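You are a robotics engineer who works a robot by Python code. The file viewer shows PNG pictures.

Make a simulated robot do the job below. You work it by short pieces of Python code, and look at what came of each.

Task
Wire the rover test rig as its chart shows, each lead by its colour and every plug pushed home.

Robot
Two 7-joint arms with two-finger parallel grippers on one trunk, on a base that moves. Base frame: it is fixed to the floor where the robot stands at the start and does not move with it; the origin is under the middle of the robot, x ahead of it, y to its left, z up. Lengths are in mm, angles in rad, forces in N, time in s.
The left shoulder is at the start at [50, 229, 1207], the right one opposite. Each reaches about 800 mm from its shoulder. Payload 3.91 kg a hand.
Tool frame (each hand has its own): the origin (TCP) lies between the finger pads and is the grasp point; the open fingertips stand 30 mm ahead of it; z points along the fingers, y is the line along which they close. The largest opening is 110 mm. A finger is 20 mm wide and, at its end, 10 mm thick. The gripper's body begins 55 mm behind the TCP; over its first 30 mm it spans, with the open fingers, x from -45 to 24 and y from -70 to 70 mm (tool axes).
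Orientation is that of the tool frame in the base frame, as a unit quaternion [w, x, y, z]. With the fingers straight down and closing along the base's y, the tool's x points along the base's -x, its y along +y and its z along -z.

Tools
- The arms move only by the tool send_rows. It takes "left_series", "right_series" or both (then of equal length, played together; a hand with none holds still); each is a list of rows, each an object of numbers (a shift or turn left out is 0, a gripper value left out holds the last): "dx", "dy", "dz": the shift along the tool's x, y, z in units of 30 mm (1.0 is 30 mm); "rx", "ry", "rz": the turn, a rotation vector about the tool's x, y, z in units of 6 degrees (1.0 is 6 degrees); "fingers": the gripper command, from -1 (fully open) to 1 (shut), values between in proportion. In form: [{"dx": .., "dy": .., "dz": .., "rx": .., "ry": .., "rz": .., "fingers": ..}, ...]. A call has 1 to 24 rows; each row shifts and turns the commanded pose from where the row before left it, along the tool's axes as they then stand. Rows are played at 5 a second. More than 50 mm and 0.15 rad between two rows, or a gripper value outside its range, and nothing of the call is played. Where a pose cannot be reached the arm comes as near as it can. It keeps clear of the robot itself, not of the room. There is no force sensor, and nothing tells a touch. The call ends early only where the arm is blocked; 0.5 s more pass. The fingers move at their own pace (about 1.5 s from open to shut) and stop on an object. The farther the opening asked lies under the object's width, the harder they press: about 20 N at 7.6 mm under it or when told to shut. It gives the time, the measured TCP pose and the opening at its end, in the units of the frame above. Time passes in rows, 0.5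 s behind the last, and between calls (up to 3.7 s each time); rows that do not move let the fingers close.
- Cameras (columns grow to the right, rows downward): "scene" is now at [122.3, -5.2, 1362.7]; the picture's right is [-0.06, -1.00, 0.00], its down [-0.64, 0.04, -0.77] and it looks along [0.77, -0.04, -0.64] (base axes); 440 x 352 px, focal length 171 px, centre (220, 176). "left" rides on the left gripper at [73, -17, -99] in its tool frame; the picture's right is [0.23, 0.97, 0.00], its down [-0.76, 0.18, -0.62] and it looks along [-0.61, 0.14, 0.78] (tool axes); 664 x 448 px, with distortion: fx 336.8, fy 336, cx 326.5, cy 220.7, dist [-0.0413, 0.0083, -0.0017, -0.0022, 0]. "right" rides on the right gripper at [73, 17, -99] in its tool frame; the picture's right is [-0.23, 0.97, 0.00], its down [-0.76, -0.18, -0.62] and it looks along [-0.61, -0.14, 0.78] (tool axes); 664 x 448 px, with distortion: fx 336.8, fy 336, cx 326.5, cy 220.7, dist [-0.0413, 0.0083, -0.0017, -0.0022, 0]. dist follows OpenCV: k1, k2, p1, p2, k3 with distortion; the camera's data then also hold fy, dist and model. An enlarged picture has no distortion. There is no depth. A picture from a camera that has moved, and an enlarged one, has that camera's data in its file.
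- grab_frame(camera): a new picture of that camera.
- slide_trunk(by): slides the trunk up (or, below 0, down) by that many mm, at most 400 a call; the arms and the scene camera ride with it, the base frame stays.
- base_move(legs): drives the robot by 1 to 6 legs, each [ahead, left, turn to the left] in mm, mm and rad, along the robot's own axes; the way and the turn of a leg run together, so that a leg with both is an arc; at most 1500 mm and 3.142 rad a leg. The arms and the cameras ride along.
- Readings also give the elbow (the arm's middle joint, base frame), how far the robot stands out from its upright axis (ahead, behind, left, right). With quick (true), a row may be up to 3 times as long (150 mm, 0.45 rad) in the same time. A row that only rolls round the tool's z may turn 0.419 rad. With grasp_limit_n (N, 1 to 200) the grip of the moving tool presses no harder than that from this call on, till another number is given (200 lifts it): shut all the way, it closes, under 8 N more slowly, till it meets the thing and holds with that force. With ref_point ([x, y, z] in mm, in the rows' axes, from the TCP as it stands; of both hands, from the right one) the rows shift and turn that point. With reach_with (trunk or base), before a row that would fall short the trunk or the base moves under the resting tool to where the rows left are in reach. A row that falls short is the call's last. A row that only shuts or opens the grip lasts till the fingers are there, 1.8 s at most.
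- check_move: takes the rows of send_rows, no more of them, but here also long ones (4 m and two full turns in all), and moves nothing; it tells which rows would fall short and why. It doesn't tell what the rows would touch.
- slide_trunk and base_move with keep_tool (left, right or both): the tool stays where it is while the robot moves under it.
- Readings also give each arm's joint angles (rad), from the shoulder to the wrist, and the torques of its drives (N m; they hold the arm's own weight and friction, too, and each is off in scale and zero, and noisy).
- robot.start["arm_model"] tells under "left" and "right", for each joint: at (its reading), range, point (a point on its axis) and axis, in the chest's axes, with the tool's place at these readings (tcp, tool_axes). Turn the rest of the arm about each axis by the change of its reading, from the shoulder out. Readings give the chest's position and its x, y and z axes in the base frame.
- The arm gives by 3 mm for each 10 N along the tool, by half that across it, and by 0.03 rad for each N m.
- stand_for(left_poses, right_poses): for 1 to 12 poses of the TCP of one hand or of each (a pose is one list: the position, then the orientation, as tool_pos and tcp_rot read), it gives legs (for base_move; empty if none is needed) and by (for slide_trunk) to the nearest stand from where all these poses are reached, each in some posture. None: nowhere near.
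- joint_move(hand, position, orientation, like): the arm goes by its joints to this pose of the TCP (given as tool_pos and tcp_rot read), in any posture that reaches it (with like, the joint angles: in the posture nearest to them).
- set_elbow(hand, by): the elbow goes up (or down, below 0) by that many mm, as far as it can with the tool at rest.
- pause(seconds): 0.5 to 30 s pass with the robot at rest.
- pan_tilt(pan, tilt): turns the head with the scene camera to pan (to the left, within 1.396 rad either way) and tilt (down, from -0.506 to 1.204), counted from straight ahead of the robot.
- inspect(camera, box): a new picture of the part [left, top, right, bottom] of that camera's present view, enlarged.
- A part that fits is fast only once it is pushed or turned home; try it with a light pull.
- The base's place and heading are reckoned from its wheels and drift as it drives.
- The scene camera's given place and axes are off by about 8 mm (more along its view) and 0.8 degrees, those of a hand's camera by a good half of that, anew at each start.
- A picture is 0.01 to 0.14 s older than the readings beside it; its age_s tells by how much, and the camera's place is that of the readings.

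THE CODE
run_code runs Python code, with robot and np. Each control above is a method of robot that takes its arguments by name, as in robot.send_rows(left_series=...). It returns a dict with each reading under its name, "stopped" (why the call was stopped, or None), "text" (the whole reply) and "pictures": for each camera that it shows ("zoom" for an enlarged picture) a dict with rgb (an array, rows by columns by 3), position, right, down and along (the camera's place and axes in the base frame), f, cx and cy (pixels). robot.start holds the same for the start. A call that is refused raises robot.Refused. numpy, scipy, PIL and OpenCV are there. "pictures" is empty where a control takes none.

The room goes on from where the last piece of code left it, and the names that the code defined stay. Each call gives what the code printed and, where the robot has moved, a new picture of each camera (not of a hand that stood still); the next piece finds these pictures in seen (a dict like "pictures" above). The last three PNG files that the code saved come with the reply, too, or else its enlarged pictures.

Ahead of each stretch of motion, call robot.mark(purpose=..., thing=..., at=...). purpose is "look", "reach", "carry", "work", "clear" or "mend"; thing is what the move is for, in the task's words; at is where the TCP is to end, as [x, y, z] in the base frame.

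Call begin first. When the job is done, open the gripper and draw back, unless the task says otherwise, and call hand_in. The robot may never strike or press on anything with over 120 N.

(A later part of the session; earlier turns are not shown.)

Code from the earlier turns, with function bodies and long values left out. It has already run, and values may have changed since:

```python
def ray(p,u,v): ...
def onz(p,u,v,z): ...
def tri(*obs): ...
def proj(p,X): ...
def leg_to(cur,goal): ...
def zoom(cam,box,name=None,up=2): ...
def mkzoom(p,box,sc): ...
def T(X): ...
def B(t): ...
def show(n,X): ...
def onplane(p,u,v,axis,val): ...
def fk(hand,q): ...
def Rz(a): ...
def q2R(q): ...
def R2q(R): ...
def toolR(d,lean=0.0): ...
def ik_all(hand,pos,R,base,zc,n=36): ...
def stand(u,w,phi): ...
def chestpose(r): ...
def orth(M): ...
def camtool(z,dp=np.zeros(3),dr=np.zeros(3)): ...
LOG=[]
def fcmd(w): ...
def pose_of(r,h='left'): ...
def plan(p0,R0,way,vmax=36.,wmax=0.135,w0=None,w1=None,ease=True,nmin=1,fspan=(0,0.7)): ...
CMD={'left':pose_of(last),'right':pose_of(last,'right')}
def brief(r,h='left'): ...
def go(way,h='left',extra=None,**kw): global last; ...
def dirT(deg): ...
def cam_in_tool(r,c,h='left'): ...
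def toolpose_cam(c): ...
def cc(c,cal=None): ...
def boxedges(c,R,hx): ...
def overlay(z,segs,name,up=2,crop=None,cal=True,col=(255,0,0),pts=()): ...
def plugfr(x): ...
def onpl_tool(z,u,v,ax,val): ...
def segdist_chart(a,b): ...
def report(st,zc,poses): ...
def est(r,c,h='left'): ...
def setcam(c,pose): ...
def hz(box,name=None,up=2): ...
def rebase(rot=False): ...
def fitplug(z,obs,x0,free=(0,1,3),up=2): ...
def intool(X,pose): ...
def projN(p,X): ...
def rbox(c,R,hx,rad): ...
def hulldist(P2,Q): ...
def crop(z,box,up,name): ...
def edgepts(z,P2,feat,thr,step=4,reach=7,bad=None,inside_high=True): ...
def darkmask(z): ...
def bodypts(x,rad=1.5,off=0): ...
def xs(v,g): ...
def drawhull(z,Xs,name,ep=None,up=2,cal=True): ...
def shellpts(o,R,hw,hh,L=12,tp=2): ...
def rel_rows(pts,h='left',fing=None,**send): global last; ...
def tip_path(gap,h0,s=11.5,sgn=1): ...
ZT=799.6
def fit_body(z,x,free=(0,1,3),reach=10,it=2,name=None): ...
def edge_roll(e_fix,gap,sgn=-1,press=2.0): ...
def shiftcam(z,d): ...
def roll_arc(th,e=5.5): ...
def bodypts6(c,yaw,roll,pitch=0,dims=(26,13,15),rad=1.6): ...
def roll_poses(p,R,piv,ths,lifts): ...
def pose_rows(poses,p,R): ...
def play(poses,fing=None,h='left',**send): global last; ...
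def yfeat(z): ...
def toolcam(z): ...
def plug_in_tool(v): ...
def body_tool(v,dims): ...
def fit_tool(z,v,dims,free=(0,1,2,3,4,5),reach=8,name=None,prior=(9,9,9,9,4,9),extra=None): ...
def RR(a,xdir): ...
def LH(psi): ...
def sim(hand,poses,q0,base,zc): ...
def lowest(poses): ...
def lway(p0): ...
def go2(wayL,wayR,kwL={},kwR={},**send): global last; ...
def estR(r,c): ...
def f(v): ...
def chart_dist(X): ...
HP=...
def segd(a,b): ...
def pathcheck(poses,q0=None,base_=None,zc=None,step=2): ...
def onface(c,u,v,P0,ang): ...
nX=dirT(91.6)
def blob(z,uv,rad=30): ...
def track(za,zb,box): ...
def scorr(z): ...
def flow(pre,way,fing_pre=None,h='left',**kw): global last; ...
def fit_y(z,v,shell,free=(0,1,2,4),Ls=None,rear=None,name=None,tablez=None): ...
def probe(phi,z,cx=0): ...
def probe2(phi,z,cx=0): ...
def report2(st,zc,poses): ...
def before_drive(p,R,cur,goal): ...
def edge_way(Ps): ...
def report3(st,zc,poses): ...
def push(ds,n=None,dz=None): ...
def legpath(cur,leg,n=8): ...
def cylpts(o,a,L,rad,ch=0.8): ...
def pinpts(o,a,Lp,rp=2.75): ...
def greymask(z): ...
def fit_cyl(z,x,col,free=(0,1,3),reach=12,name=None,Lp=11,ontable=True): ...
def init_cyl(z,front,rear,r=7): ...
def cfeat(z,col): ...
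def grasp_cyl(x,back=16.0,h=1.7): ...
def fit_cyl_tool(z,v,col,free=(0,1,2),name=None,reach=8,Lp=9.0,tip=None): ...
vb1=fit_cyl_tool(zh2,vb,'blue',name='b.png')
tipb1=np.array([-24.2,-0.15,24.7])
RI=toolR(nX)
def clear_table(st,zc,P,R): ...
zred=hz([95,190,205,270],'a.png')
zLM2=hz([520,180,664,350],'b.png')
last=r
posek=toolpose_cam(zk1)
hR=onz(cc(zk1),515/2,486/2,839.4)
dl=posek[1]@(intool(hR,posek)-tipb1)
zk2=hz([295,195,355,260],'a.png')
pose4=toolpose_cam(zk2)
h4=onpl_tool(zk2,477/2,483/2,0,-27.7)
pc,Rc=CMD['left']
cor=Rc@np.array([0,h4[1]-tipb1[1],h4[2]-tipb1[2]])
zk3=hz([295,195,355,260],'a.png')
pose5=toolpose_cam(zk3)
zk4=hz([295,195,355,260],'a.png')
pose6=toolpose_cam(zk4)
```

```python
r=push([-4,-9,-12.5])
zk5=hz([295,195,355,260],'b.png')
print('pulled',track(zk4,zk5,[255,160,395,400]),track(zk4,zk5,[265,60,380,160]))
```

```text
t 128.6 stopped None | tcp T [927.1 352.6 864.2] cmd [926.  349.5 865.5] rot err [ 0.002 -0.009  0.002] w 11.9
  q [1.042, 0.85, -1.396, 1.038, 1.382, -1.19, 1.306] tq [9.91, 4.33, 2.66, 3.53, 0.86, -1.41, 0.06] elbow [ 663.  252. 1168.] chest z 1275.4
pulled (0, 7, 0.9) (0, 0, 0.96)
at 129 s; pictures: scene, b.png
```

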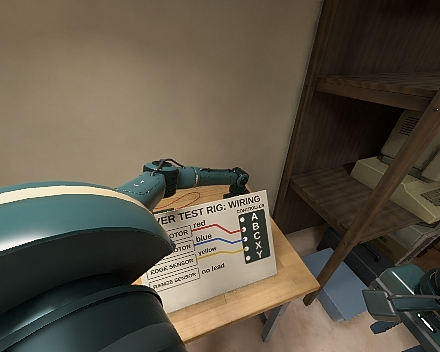

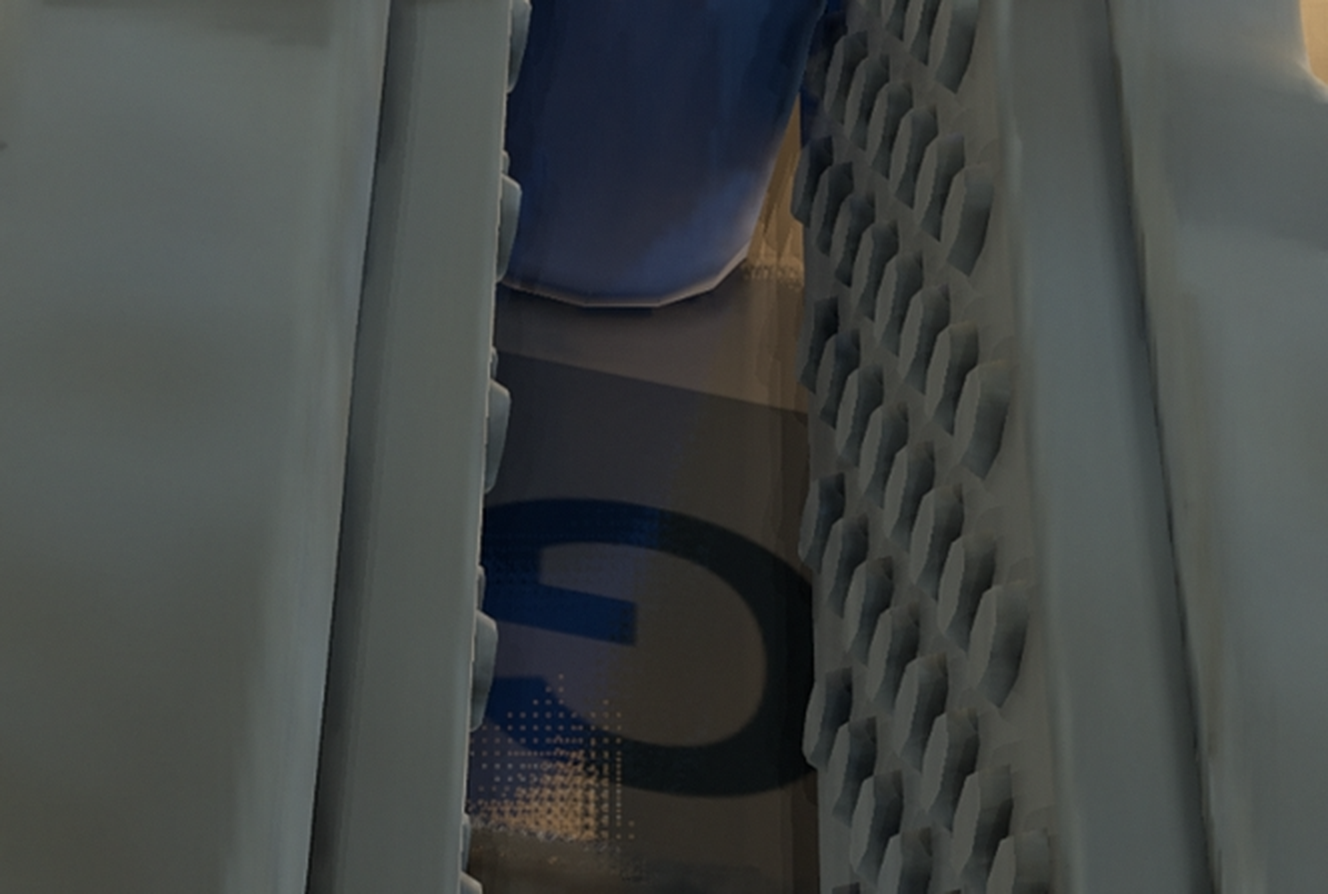

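```python
x=init_cyl(zred,(790,337),(425,288),r=6.48); print(np.round(x,1)); x[5]=26.7
xr1=fit_cyl(zred,x,'red',free=(0,1,3),name='a.png',Lp=9)
x=init_cyl(zred,(825,762),(490,722),r=6.48); print(np.round(x,1)); xr2=np.array(x); xr2[5]=26.7
c=cc(zLM2); print('LM corner',T(onz(c,850/2,128/2,ZT)),T(onz(c,541/2,458/2,ZT)),'hole',T(onz(c,1187/2,308/2,839.4)))
def g_pose(x,z): a=dirT(x[3]); return B([x[0],x[1],z])-16*a,toolR(a)
def evalstand(stn,zc,verbose=False):
    st=stand(*stn); q=last['left_joint angles']
    n_h=g_pose(xr1,866); n_g=g_pose(xr1,831.3); f_h=g_pose(xr2,866); f_g=g_pose(xr2,831.3)
    Bp=(B([490,324,866]),RI); LMp=(B([168,335,864]),RI)
    segs=[('near',[(B([700,430,935]),toolR(dirT(130))),(n_h[0]+[0,0,60],n_h[1]),n_g]),
          ('B',[(n_g[0]+[0,0,95],n_g[1]),(B([500,380,930]),toolR(dirT(120),0.05)),(B([490,324,905]),RI),Bp]),
          ('far',[(B([490,345,925]),RI),(B([510,460,925]),toolR(dirT(150))),f_h,f_g]),
          ('LM',[(f_g[0]+[0,0,90],f_g[1]),(B([350,420,935]),toolR(dirT(140))),(B([175,320,910]),RI),LMp])]
    p,R=B([760,400,935]),RI; out=[]
    for nm,way in segs:
        rows,poses=plan(p,R,way); Q=sim('left',poses,q,st,zc); Rb=Rz(st[2]); o=np.array([st[0],st[1],zc]); m=[]
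        for (pp,RR),qq in zip(poses,Q):
            a,b,pts=fk('left',qq); pts=[Rb@x+o for x in pts]
            m.append((chart_dist(pp+HP@RR.T).min(),segd(pts[3],pts[5]),segd(pts[1],pts[3]),-np.linalg.norm(Rb@a+o-pp),qq[3]))
        m=np.array(m); print('  ',nm,'hand/fore/upper/err/q4',m.min(0).round(2),'end q',Q[-1].round(2),'elb',T(pts[3]).round())
        q=Q[-1]; p,R=poses[-1]
for stn,zc in [((580,-254,62),1170),((560,-254,70),1150),((520,-256,70),1130)]:
    print(stn,zc); evalstand(stn,zc)
```

```text
[ 522.8  511.8  806.1 -165.2    0.    25.9    6.5]
[ 522.22  511.37  806.08 -165.72    0.     26.7     6.48] 162 res 1.95 tool [-121.59 -110.53  113.37] [0.047 0.999 0.01 ]
[ 512.5  550.8  806.1 -165.1    0.    25.6    6.5]
LM corner [196.32989173 352.11317284 799.6       ] [194.05282784 429.83902996 799.6       ] hole [165.83425002 349.38203787 839.4       ]
(580, -254, 62) 1170
   near hand/fore/upper/err/q4 [ 5.7850e+01  9.4400e+01  1.0254e+02 -3.0000e-02  9.2000e-01] end q [ 0.96  1.44 -1.43  0.92  1.8  -1.16  2.33] elb [ 419.  265. 1138.]
   B hand/fore/upper/err/q4 [ 2.1520e+01  1.0832e+02  1.5426e+02 -1.0000e-02  9.7000e-01] end q [ 1.07  2.02 -1.68  1.97  1.56 -0.98  1.04] elb [ 289.  176. 1224.]
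   far hand/fore/upper/err/q4 [ 2.8610e+01  1.0116e+02  9.4270e+01 -2.0000e-02  4.8000e-01] end q [ 1.    1.24 -1.38  0.48  1.8  -1.26  2.1 ] elb [ 472.  273. 1110.]
   LM hand/fore/upper/err/q4 [ 1.6573e+02  1.1762e+02  1.0972e+02 -2.0000e-02  5.7000e-01] end q [ 1.52  2.41 -1.99  1.26  1.76 -1.15 -0.09] elb [ 220.   64. 1173.]
(560, -254, 70) 1150
   near hand/fore/upper/err/q4 [ 5.785e+01  9.680e+01  9.903e+01 -4.000e-02  1.020e+00] end q [ 1.03  1.64 -1.61  1.02  1.94 -1.1   2.33] elb [ 421.  270. 1150.]
   B hand/fore/upper/err/q4 [ 2.1520e+01  1.0832e+02  1.5158e+02 -1.0000e-02  1.0500e+00] end q [ 1.2   2.23 -1.77  2.01  1.57 -1.04  1.01] elb [ 287.  164. 1209.]
   far hand/fore/upper/err/q4 [ 2.8610e+01  1.1271e+02  1.0482e+02 -1.0000e-02  6.5000e-01] end q [ 1.    1.48 -1.58  0.65  2.02 -1.19  2.13] elb [ 461.  280. 1124.]
   LM hand/fore/upper/err/q4 [ 1.6573e+02  1.3053e+02  1.1614e+02 -7.0000e-02  7.1000e-01] end q [ 1.23  2.47 -2.14  1.26  2.16 -0.96 -0.23] elb [ 249.   95. 1217.]
(520, -256, 70) 1130
   near hand/fore/upper/err/q4 [ 5.785e+01  8.551e+01  8.987e+01 -3.000e-02  1.020e+00] end q [ 1.06  1.59 -1.51  1.02  1.82 -1.2   2.42] elb [ 394.  272. 1125.]
   B hand/fore/upper/err/q4 [ 2.1520e+01  1.0833e+02  1.6359e+02 -1.0000e-02  1.0500e+00] end q [ 1.24  2.16 -1.67  2.03  1.57 -1.15  1.11] elb [ 258.  178. 1179.]
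   far hand/fore/upper/err/q4 [ 2.8610e+01  1.1272e+02  1.2111e+02 -1.0000e-02  6.6000e-01] end q [ 1.06  1.44 -1.46  0.66  1.85 -1.28  2.23] elb [ 434.  281. 1103.]
   LM hand/fore/upper/err/q4 [ 1.6573e+02  1.4292e+02  1.2936e+02 -1.2000e-01  7.1000e-01] end q [ 1.05  2.46 -2.09  1.43  2.25 -0.88 -0.15] elb [ 225.  103. 1236.]
at 129 s; pictures: a.png
```

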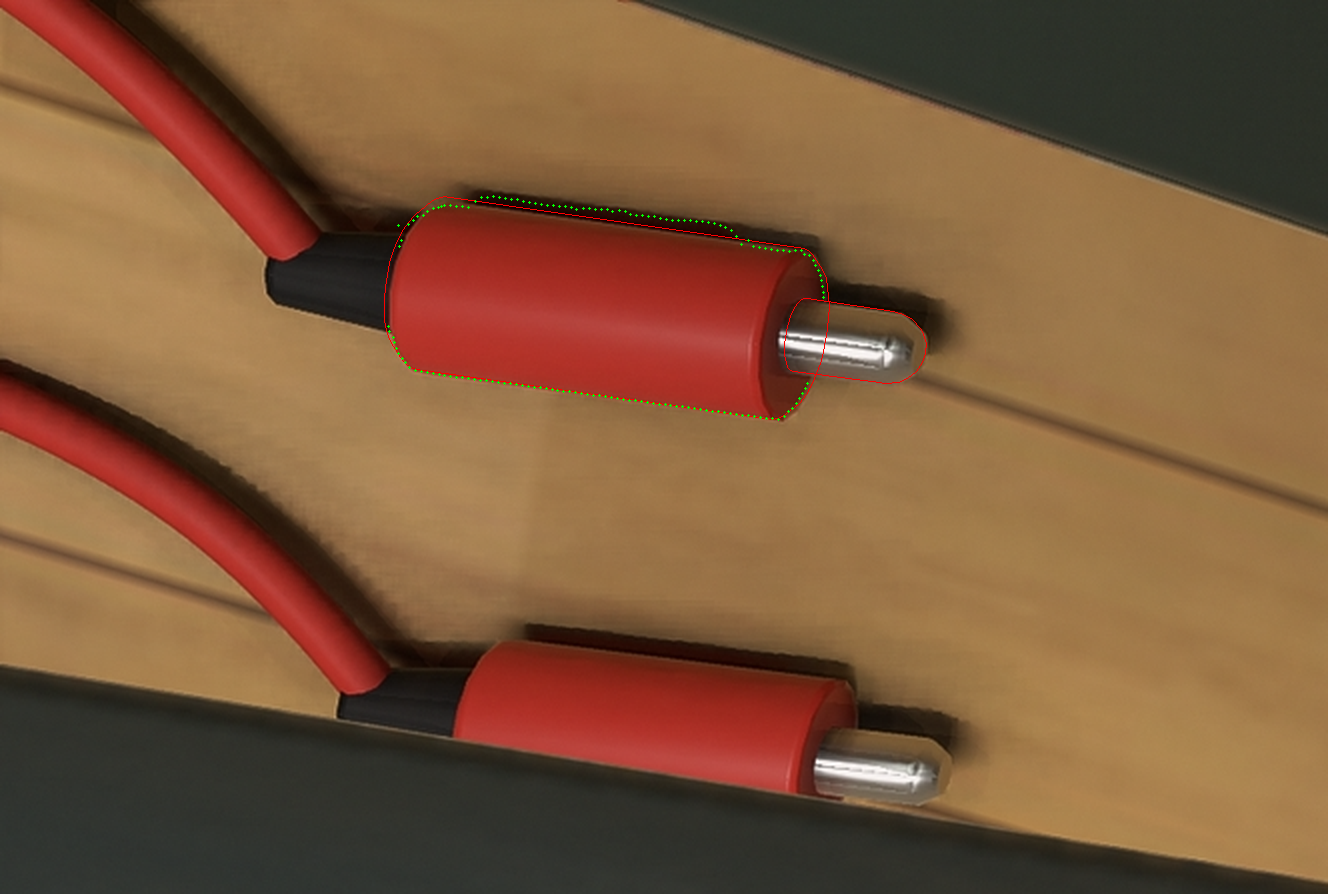

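```python
def cfeat(z,col):
    a=z['rgb'].astype(float)
    if col=='blue': return (a[...,2]-a[...,0])/(a[...,2]+a[...,0]+15)+0.10+0.45
    return (a[...,0]-a[...,1])/(a[...,0]+a[...,1]+60)-0.29+0.45
xr1=fit_cyl(zred,xr1,'red',free=(0,1,3),name='a.png',Lp=9)
np.set_printoptions(suppress=True)
for stn,zc in [((550,-254,62),1155),((520,-255,62),1145),((535,-255,66),1160)]:
    print(stn,zc); evalstand(stn,zc)
```

```text
[ 522.13  511.28  806.08 -164.82    0.     26.7     6.48] 159 res 1.62 tool [-121.52 -110.42  113.38] [0.062 0.998 0.012]
(550, -254, 62) 1155
   near hand/fore/upper/err/q4 [57.7  87.45 96.14 -0.02  0.94] end q [ 1.01  1.41 -1.39  0.94  1.72 -1.22  2.42] elb [ 399.  268. 1121.]
   B hand/fore/upper/err/q4 [ 21.44 108.34 163.72  -0.01   0.98] end q [ 1.11  1.98 -1.62  1.99  1.55 -1.07  1.12] elb [ 266.  186. 1201.]
   far hand/fore/upper/err/q4 [ 28.61 112.72 109.83  -0.02   0.52] end q [ 1.06  1.22 -1.34  0.52  1.71 -1.3   2.17] elb [ 450.  275. 1099.]
   LM hand/fore/upper/err/q4 [165.73 130.04 121.95  -0.01   0.59] end q [ 1.5   2.44 -1.93  1.39  1.7  -1.19  0.03] elb [ 188.   56. 1163.]
(520, -255, 62) 1145
   near hand/fore/upper/err/q4 [57.7  81.83 92.96 -0.02  0.92] end q [ 1.06  1.35 -1.35  0.92  1.66 -1.28  2.46] elb [ 385.  271. 1106.]
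   B hand/fore/upper/err/q4 [ 21.44 108.35 173.71  -0.01   0.96] end q [ 1.13  1.92 -1.56  1.99  1.54 -1.14  1.19] elb [ 248.  198. 1182.]
   far hand/fore/upper/err/q4 [ 28.61 112.73 119.87  -0.02   0.49] end q [ 1.12  1.17 -1.32  0.49  1.64 -1.34  2.21] elb [ 439.  276. 1089.]
   LM hand/fore/upper/err/q4 [165.73 137.18 131.01  -0.01   0.56] end q [ 1.5   2.45 -1.88  1.5   1.66 -1.22  0.14] elb [ 157.   52. 1156.]
(535, -255, 66) 1160
   near hand/fore/upper/err/q4 [ 57.7   93.16 101.13  -0.03   0.95] end q [ 0.98  1.47 -1.45  0.95  1.8  -1.17  2.41] elb [ 402.  272. 1135.]
   B hand/fore/upper/err/q4 [ 21.44 108.34 166.29  -0.01   0.99] end q [ 1.11  2.04 -1.67  2.    1.55 -1.02  1.13] elb [ 271.  191. 1213.]
   far hand/fore/upper/err/q4 [ 28.61 112.73 114.5   -0.01   0.55] end q [ 1.01  1.3  -1.39  0.55  1.82 -1.26  2.18] elb [ 448.  278. 1109.]
   LM hand/fore/upper/err/q4 [165.73 135.8  126.78  -0.02   0.62] end q [ 1.41  2.48 -1.99  1.4   1.81 -1.09  0.01] elb [ 193.   68. 1190.]
at 129 s; pictures: a.png
```

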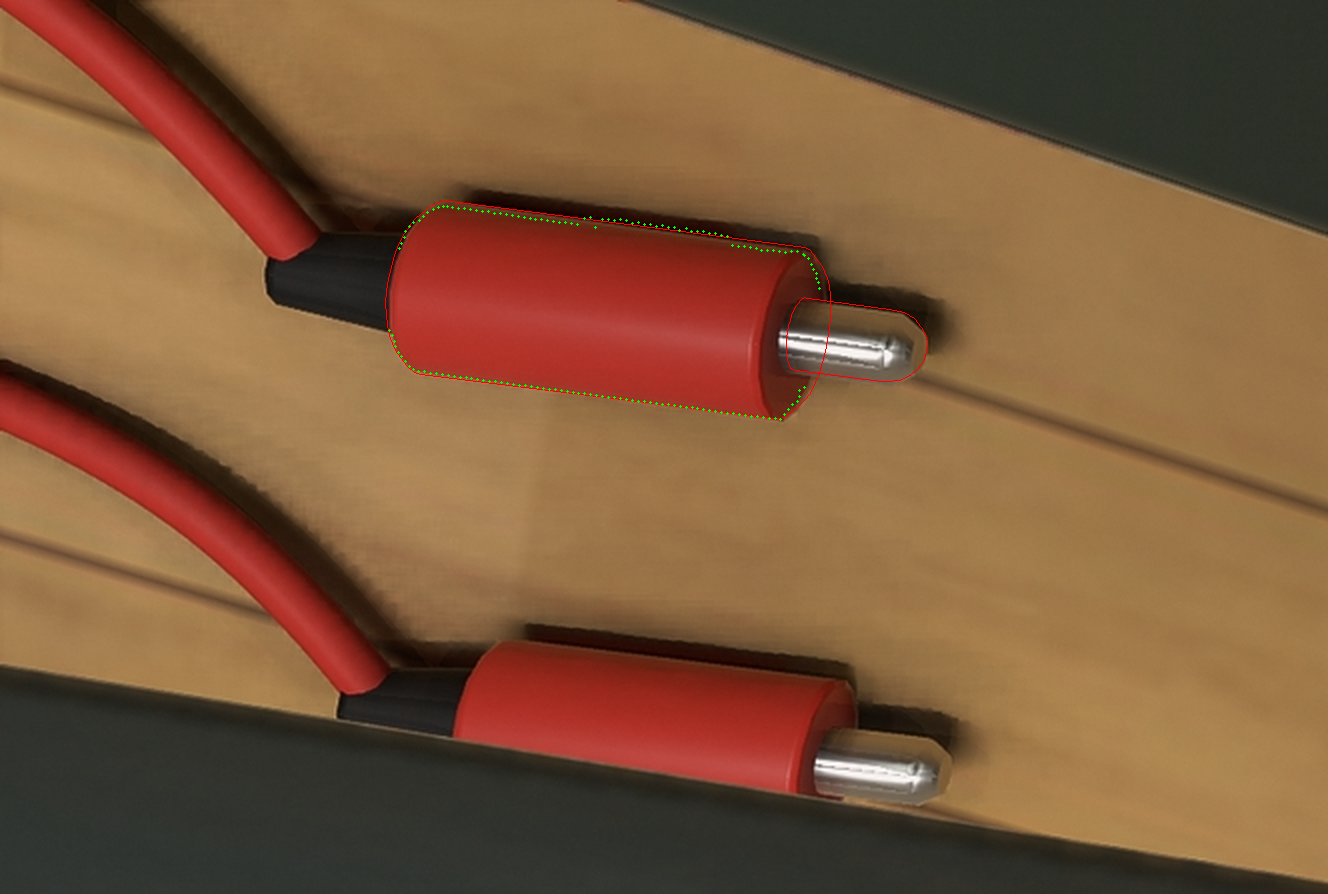

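```python
cur=tuple(last['robot x, y, heading']); st4=stand(545,-254.5,62); DZ=120
n_h=g_pose(xr1,866)
pb,Rb_=before_drive(n_h[0]+[0,0,DZ],n_h[1],cur,st4); print(T(pb))
pc,Rc=CMD['left']; pn=pc+3.6*nX-[0,0,0.5]
way=[(pn+[0,0,32],toolR(nX,0.06)),(B([905,380,935]),toolR(nX,0.12)),(B([800,455,970]),toolR(dirT(135))),(pb,Rb_)]
rows,poses=plan(pn,Rc,way); print(len(rows)); pathcheck(poses,step=1)
print(robot.check_move(left_series=pose_rows([(pn,Rc)],pc,Rc)+rows)['text'])
```

```text
[657.06209212 509.85921845 986.        ]
17
0 [926. 353. 884.] hand 41 low 54 wrist 119 fore 85 upper 107 elb [ 664.  253. 1175.] [ 1.1  0.9 -1.4  1.   1.4 -1.2  1.3]
1 [920. 361. 916.] hand 34 low 85 wrist 141 fore 108 upper 120 elb [ 656.  258. 1188.] [ 1.1  0.9 -1.4  1.   1.5 -1.3  1.2]
2 [903. 383. 937.] hand 47 low 106 wrist 174 fore 124 upper 130 elb [ 647.  263. 1197.] [ 1.1  0.9 -1.3  1.   1.5 -1.4  1.2]
3 [886. 398. 946.] hand 62 low 116 wrist 188 fore 133 upper 136 elb [ 633.  266. 1203.] [ 1.1  1.  -1.3  1.   1.5 -1.4  1.3]
4 [868. 413. 954.] hand 78 low 123 wrist 201 fore 140 upper 142 elb [ 618.  269. 1208.] [ 1.1  1.  -1.3  1.   1.5 -1.4  1.4]
5 [849. 426. 960.] hand 95 low 129 wrist 212 fore 146 upper 148 elb [ 604.  270. 1213.] [ 1.1  1.1 -1.3  1.1  1.5 -1.4  1.5]
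6 [830. 438. 964.] hand 113 low 134 wrist 221 fore 151 upper 152 elb [ 591.  271. 1218.] [ 1.1  1.1 -1.3  1.1  1.5 -1.4  1.6]
7 [811. 449. 968.] hand 131 low 138 wrist 229 fore 155 upper 156 elb [ 578.  271. 1222.] [ 1.1  1.2 -1.3  1.1  1.5 -1.4  1.7]
8 [793. 459. 971.] hand 150 low 142 wrist 237 fore 158 upper 160 elb [ 567.  271. 1226.] [ 1.1  1.2 -1.3  1.1  1.5 -1.4  1.8]
9 [775. 468. 974.] hand 161 low 145 wrist 247 fore 162 upper 163 elb [ 558.  270. 1229.] [ 1.1  1.3 -1.3  1.1  1.5 -1.4  1.9]
10 [757. 476. 977.] hand 169 low 148 wrist 256 fore 165 upper 166 elb [ 549.  269. 1233.] [ 1.1  1.3 -1.3  1.1  1.5 -1.4  2. ]
11 [739. 484. 980.] hand 177 low 150 wrist 264 fore 168 upper 170 elb [ 541.  268. 1236.] [ 1.1  1.3 -1.3  1.1  1.6 -1.3  2. ]
12 [721. 492. 982.] hand 185 low 152 wrist 272 fore 171 upper 174 elb [ 532.  267. 1239.] [ 1.1  1.3 -1.3  1.   1.6 -1.3  2.1]
13 [702. 498. 984.] hand 194 low 154 wrist 278 fore 174 upper 177 elb [ 524.  265. 1242.] [ 1.1  1.4 -1.3  1.   1.6 -1.3  2.2]
14 [684. 503. 985.] hand 199 low 156 wrist 284 fore 177 upper 182 elb [ 517.  264. 1245.] [ 1.1  1.4 -1.3  1.   1.6 -1.3  2.3]
15 [666. 508. 986.] hand 198 low 156 wrist 288 fore 180 upper 186 elb [ 509.  262. 1248.] [ 1.1  1.4 -1.3  1.   1.6 -1.3  2.4]
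16 [657. 510. 986.] hand 198 low 156 wrist 290 fore 182 upper 188 elb [ 505.  261. 1250.] [ 1.   1.4 -1.3  1.   1.7 -1.3  2.4]
every row is in reach
at 129 s; pictures: scene
```

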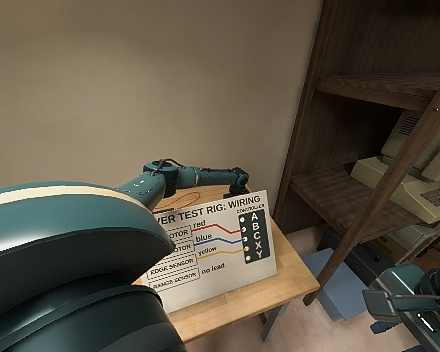

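```python
robot.mark(purpose='clear',thing='blue plug in RIGHT MOTOR',at=[float(v) for v in B([905,378,938])])
r=play([(pn,Rc),(pn,Rc)],fing=[None,fcmd(26)])
r=flow([],[(pn+[0,0,44],toolR(nX,0.08)),(B([905,378,938]),toolR(nX,0.12))])
zl1=hz([200,20,400,155],'a.png')
robot.mark(purpose='reach',thing='near red plug',at=[float(v) for v in n_h[0]])
r=flow([],[(B([800,455,970]),toolR(dirT(135))),(pb,Rb_)])
```

```text
t 129.4 stopped None | tcp T [924.8 354.1 864.8] cmd [925.9 353.1 865. ] rot err [0.002 0.001 0.002] w 25.9
  q [1.044, 0.841, -1.396, 1.019, 1.388, -1.201, 1.295] tq [11.63, 4.28, 3.56, 2.36, 0.01, 0.2, -0.04] elbow [ 667.  254. 1166.] chest z 1274.3
t 130.8 stopped None | tcp T [903.2 377.1 937.9] cmd [905. 378. 938.] rot err [0.002 0.001 0.002] w 25.9
  q [1.122, 0.953, -1.306, 1.049, 1.511, -1.398, 1.169] tq [11.56, 4.85, 3.88, 2.41, 0.11, 0.06, -0.07] elbow [ 643.  267. 1192.] chest z 1274.3
t 134.3 stopped None | tcp T [657.  508.8 986.8] cmd [657.1 509.9 986. ] rot err [0.002 0.002 0.003] w 25.9
  q [0.998, 1.442, -1.244, 1.011, 1.641, -1.328, 2.468] tq [6.34, 8.21, 3.96, 0.93, 0.09, 0.13, -0.19] elbow [ 500.  262. 1250.] chest z 1274.0
at 134 s; pictures: scene, left, a.png
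```

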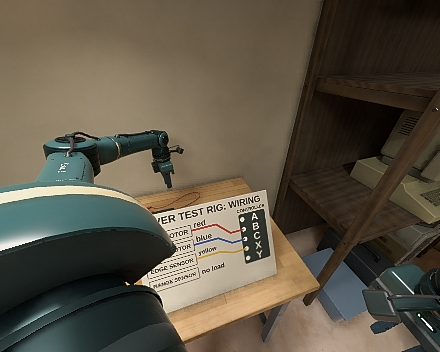

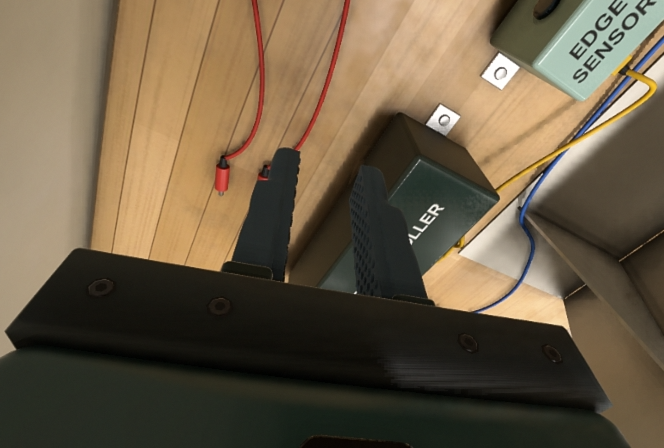

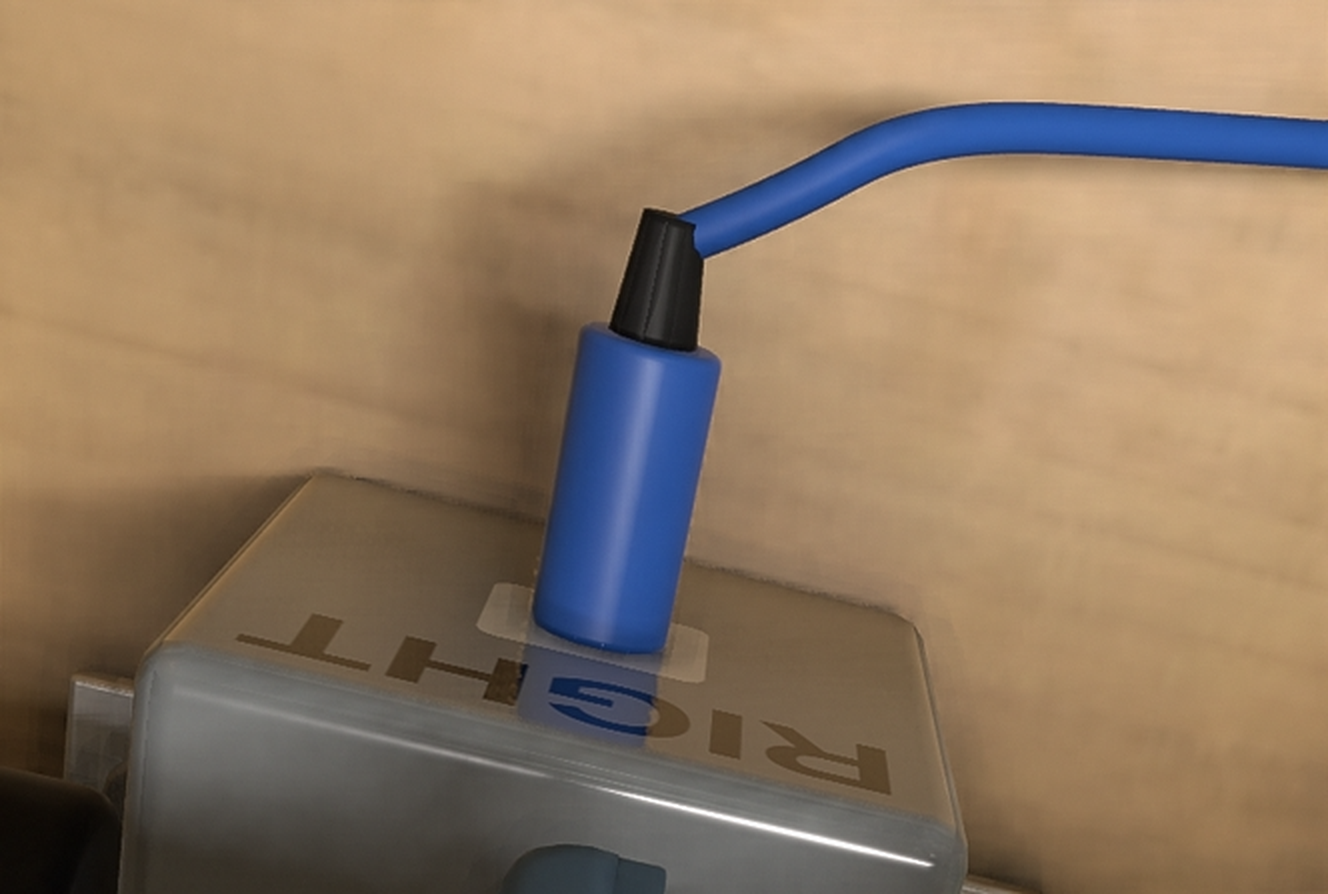

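```python
cur=tuple(last['robot x, y, heading']); leg=leg_to(cur,st4); print(leg)
r=robot.base_move(legs=[leg]); last=r; LOG.append(r); rebase(rot=True); brief(r); print(T([*r['robot x, y, heading'][:2],0]))
p,R=CMD['left']
if r['stopped'] is None and np.linalg.norm((p-n_h[0])[:2])<15:
    pathcheck([(p-[0,0,120],R)],zc=r['chest position'][2]-120)
    r=robot.slide_trunk(by=-120); last=r; LOG.append(r); rebase(rot=True); brief(r)
zm1=hz([235,85,415,225],'a.png')
```

```text
[-100.43454819909077, 59.79761646322847, 0.0035329251994329347]
t 135.8 stopped None | tcp T [533.6 512.3 988.4] cmd [533.6 513.  987.6] rot err [ 0.    -0.001  0.   ] w 25.9
  q [0.998, 1.442, -1.244, 1.012, 1.641, -1.328, 2.466] tq [6.78, 8.42, 4.11, 0.93, 0.12, 0.17, -0.09] elbow [ 382.  263. 1250.] chest z 1274.4
[ 539.13718205 -251.92766607    0.        ]
0 [534. 513. 868.] hand 225 low 38 wrist 274 fore 173 upper 177 elb [ 376.  267. 1129.] [ 1.   1.4 -1.2  1.   1.6 -1.3  2.5]
t 138.0 stopped None | tcp T [533.2 512.  868.4] cmd [533.6 513.4 868.5] rot err [-0.    -0.002  0.   ] w 25.9
  q [0.99, 1.443, -1.236, 1.014, 1.639, -1.328, 2.466] tq [6.24, 7.89, 3.5, 0.6, 0.12, 0.23, -0.14] elbow [ 375.  264. 1132.] chest z 1155.1
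at 138 s; pictures: scene, right, left, a.png
```

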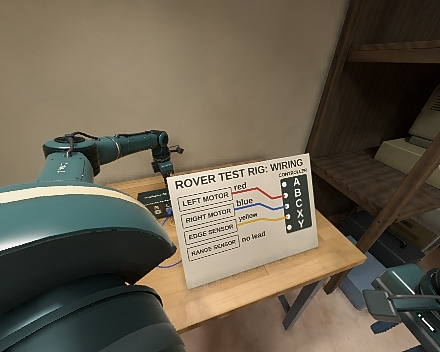

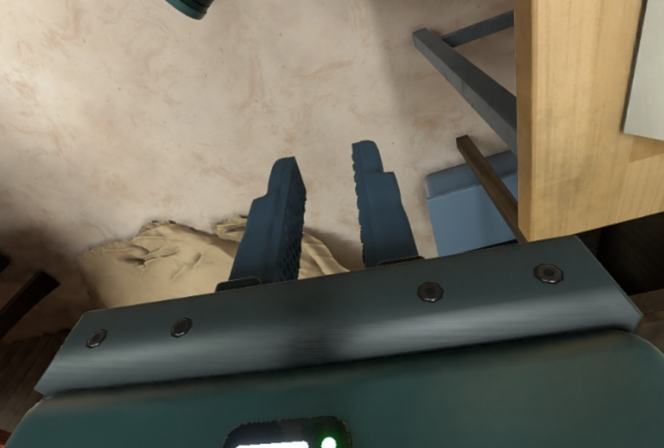

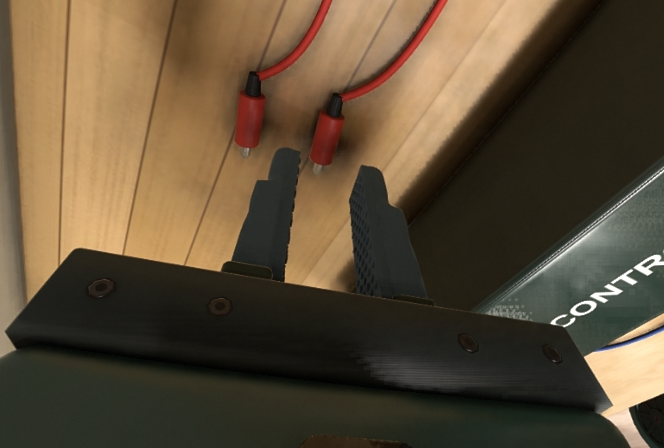

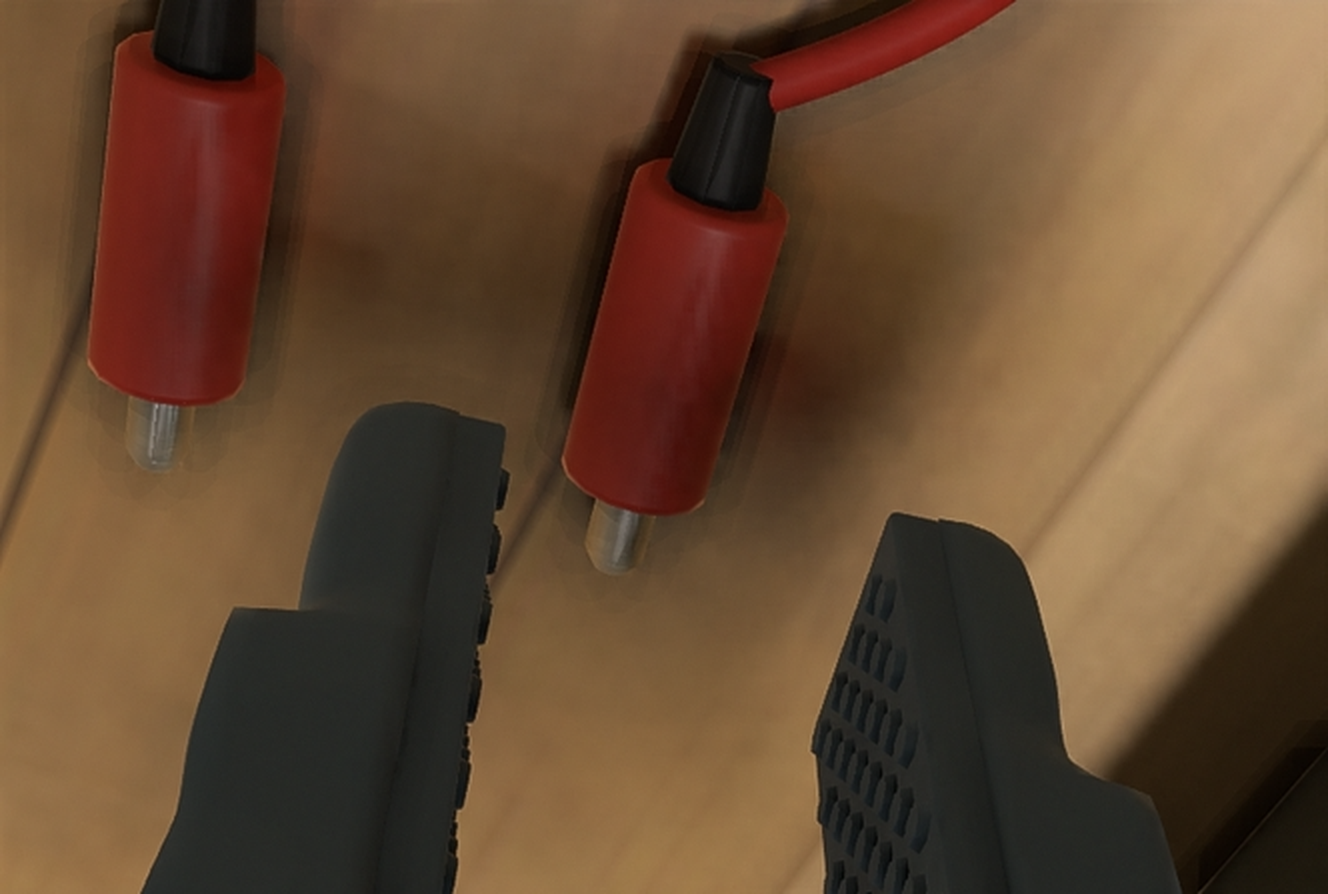

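```python
x=init_cyl(zm1,(633,473),(712,195),r=6.48); x[5]=26.7
xr1n=fit_cyl(zm1,x,'red',free=(0,1,3),name='a.png',Lp=9)
x=init_cyl(zm1,(166,365),(200,62),r=6.48); x[5]=26.7
xr2n=fit_cyl(zm1,x,'red',free=(0,1,3),name='b.png',Lp=9)
print(xr1n-xr1, xr2n-xr2)
zm2=zoom('scene',[130,170,230,250],'c.png')
```

```text
[ 524.39  512.    806.08 -165.13    0.     26.7     6.48] 139 res 1.71 tool [-9.22 -1.04 62.46] [-1.    -0.008 -0.   ]
[ 514.14  550.9   806.08 -165.85    0.     26.7     6.48] 146 res 1.66 tool [ -8.82 -41.27  62.47] [-1.    -0.021 -0.   ]
[ 2.26907875  0.71657484  0.         -0.31264275  0.          0.
  0.        ] [ 1.65971441  0.12171344  0.         -0.76969535  0.          0.
  0.        ]
at 138 s; pictures: a.png, b.png, c.png
```

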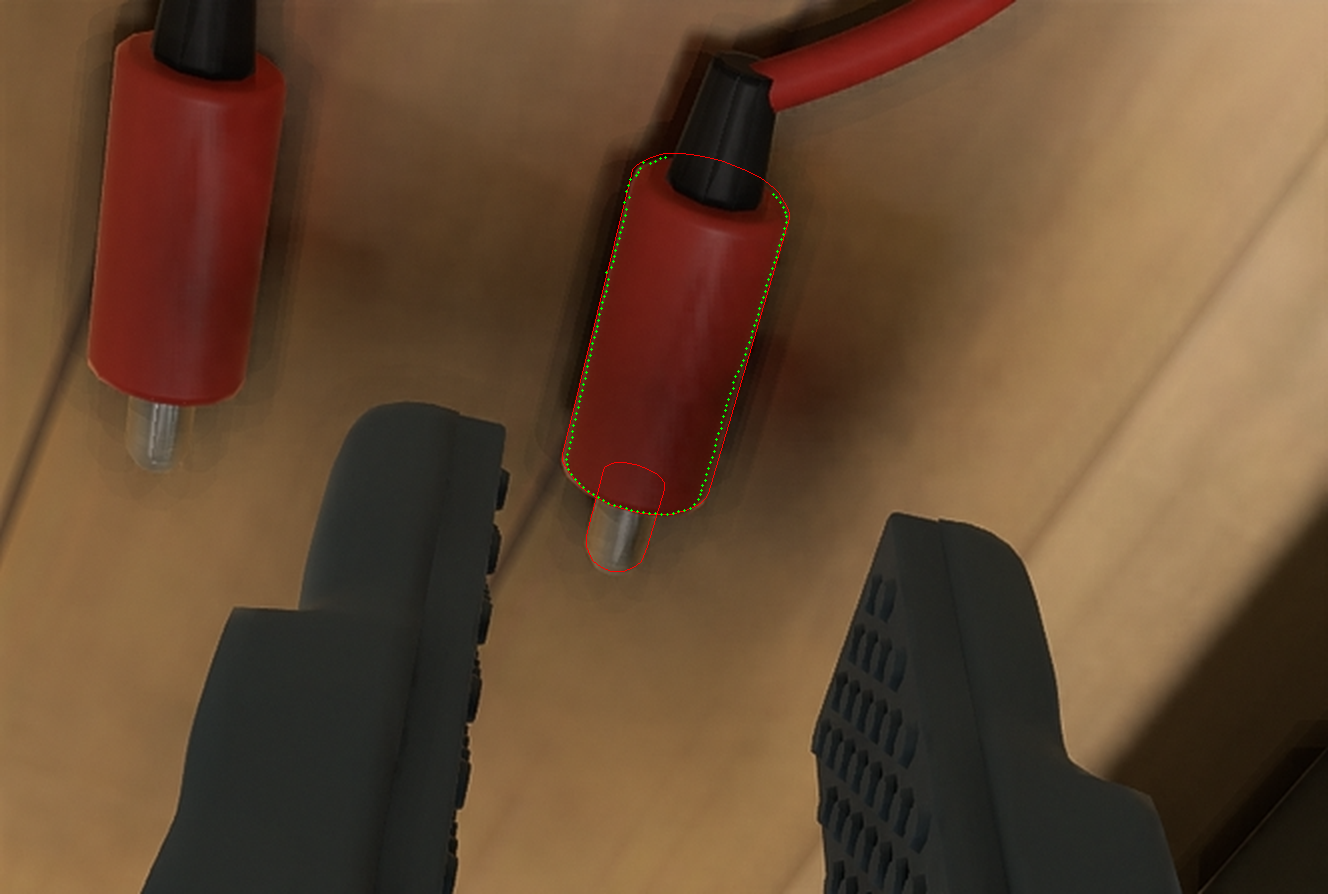

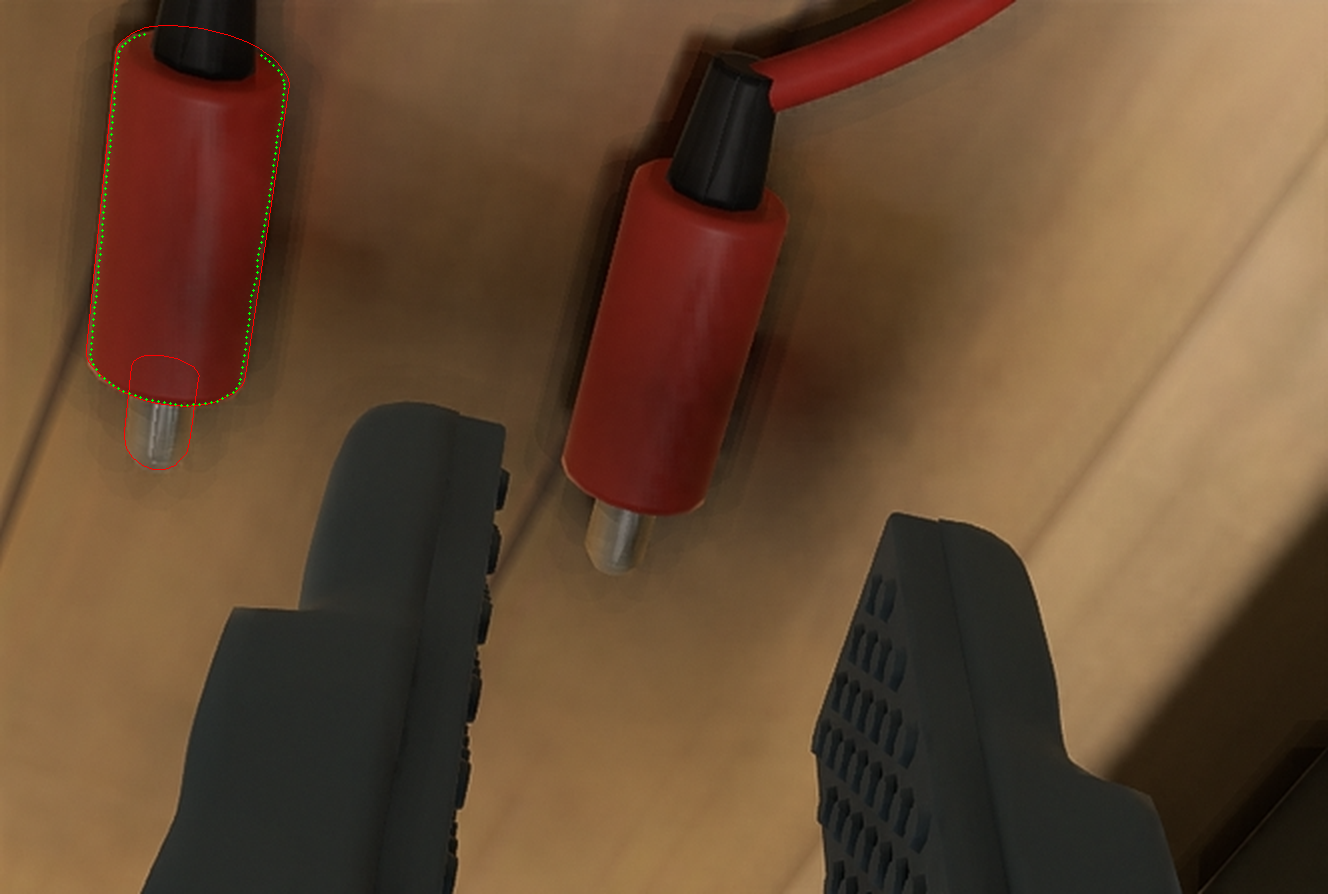

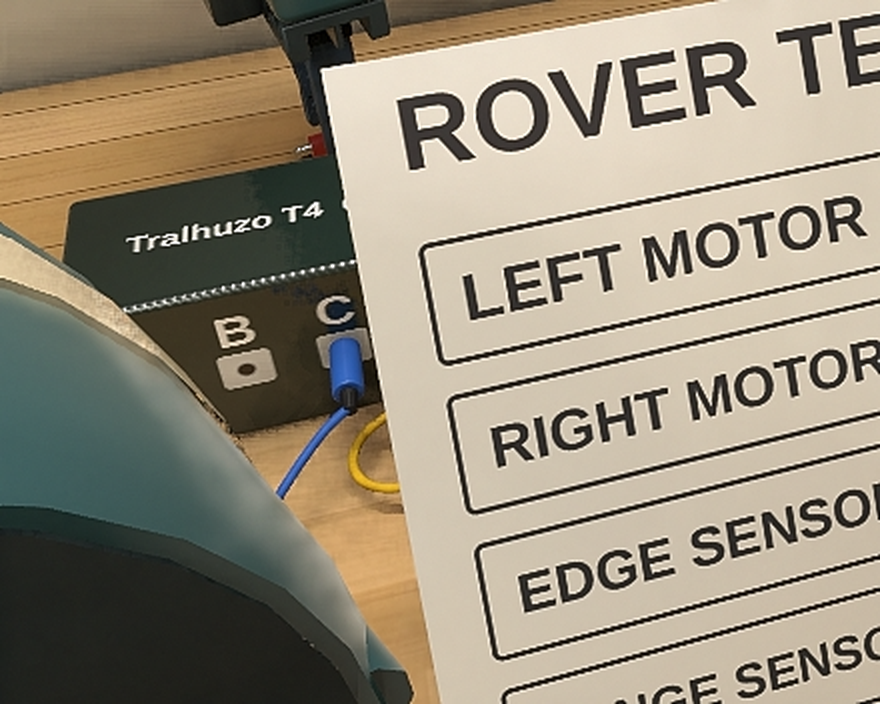

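```python
zm3=hz([400,0,664,320],'a.png')
c=cc(zm3)
for X in ([560,441,ZT],[600,442,ZT],[520,440,880],[560,441,880],[590,442,880]): print(X,(proj(c,B(X))*2).round())
print(HP.min(0),HP.max(0))
```

```text
[560, 441, 799.6] [728. 453.]
[600, 442, 799.6] [874. 284.]
[520, 440, 880] [712. 874.]
[560, 441, 880] [902. 724.]
[590, 442, 880] [1093.  571.]
[ -45.  -62. -170.] [110.57080419  62.          30.        ]
at 138 s; pictures: a.png
```

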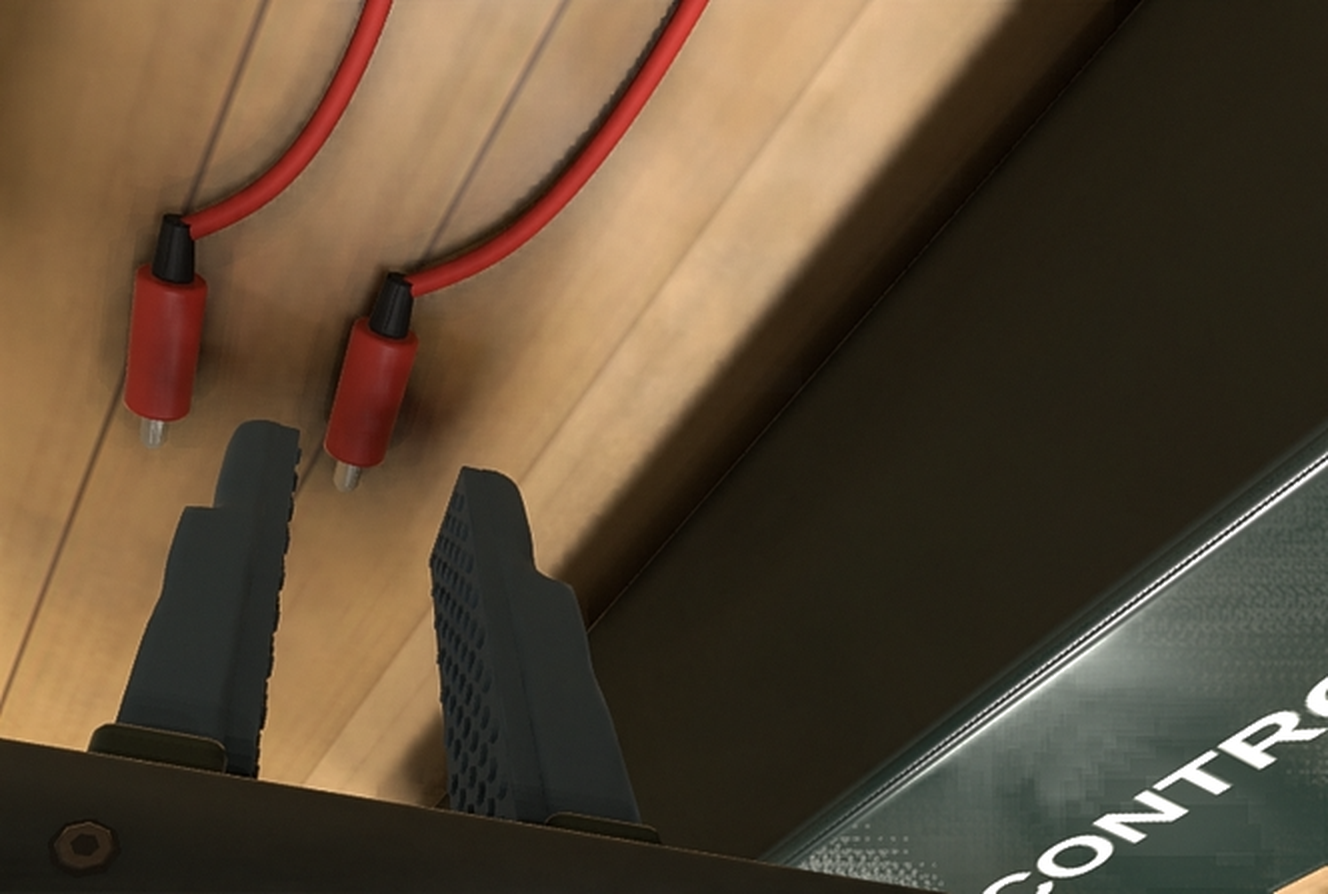

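```python
a1=dirT(xr1n[3]); robot.mark(purpose='reach',thing='near red plug',at=[float(v) for v in B([xr1n[0],xr1n[1],ZT+31.7])-16*a1])
r=grasp_cyl(xr1n)
zm4=hz([250,130,400,280],'a.png')
posem=toolpose_cam(zm4); print(intool(B(xr1n[:3]),posem).round(2))
vr1=fit_cyl_tool(zm4,vb1,'red',name='b.png')
```

```text
t 139.3 stopped None | tcp T [539.5 515.5 830.9] cmd [539.9 516.1 831.3] rot err [-0.002  0.002 -0.001] w 25.9
  q [0.93, 1.37, -1.248, 0.927, 1.662, -1.255, 2.429] tq [6.91, 9.48, 3.52, 0.72, 0.12, 0.23, -0.03] elbow [ 393.  267. 1111.] chest z 1155.1
t 140.2 stopped None | tcp T [539.5 515.4 831. ] cmd [539.9 516.1 831.3] rot err [-0.002  0.    -0.001] w 12.1
  q [0.93, 1.37, -1.248, 0.929, 1.662, -1.255, 2.429] tq [7.17, 8.76, 3.58, 0.75, 0.07, 0.14, -0.08] elbow [ 393.  267. 1111.] chest z 1155.1
[-16.17  -0.83  24.3 ]
in tool [-16.26  -0.19  24.25   0.     0.     0.  ] 54 res 0.60 tip [-25.26  -0.19  24.25]
at 140 s; pictures: scene, left, a.png, b.png
```

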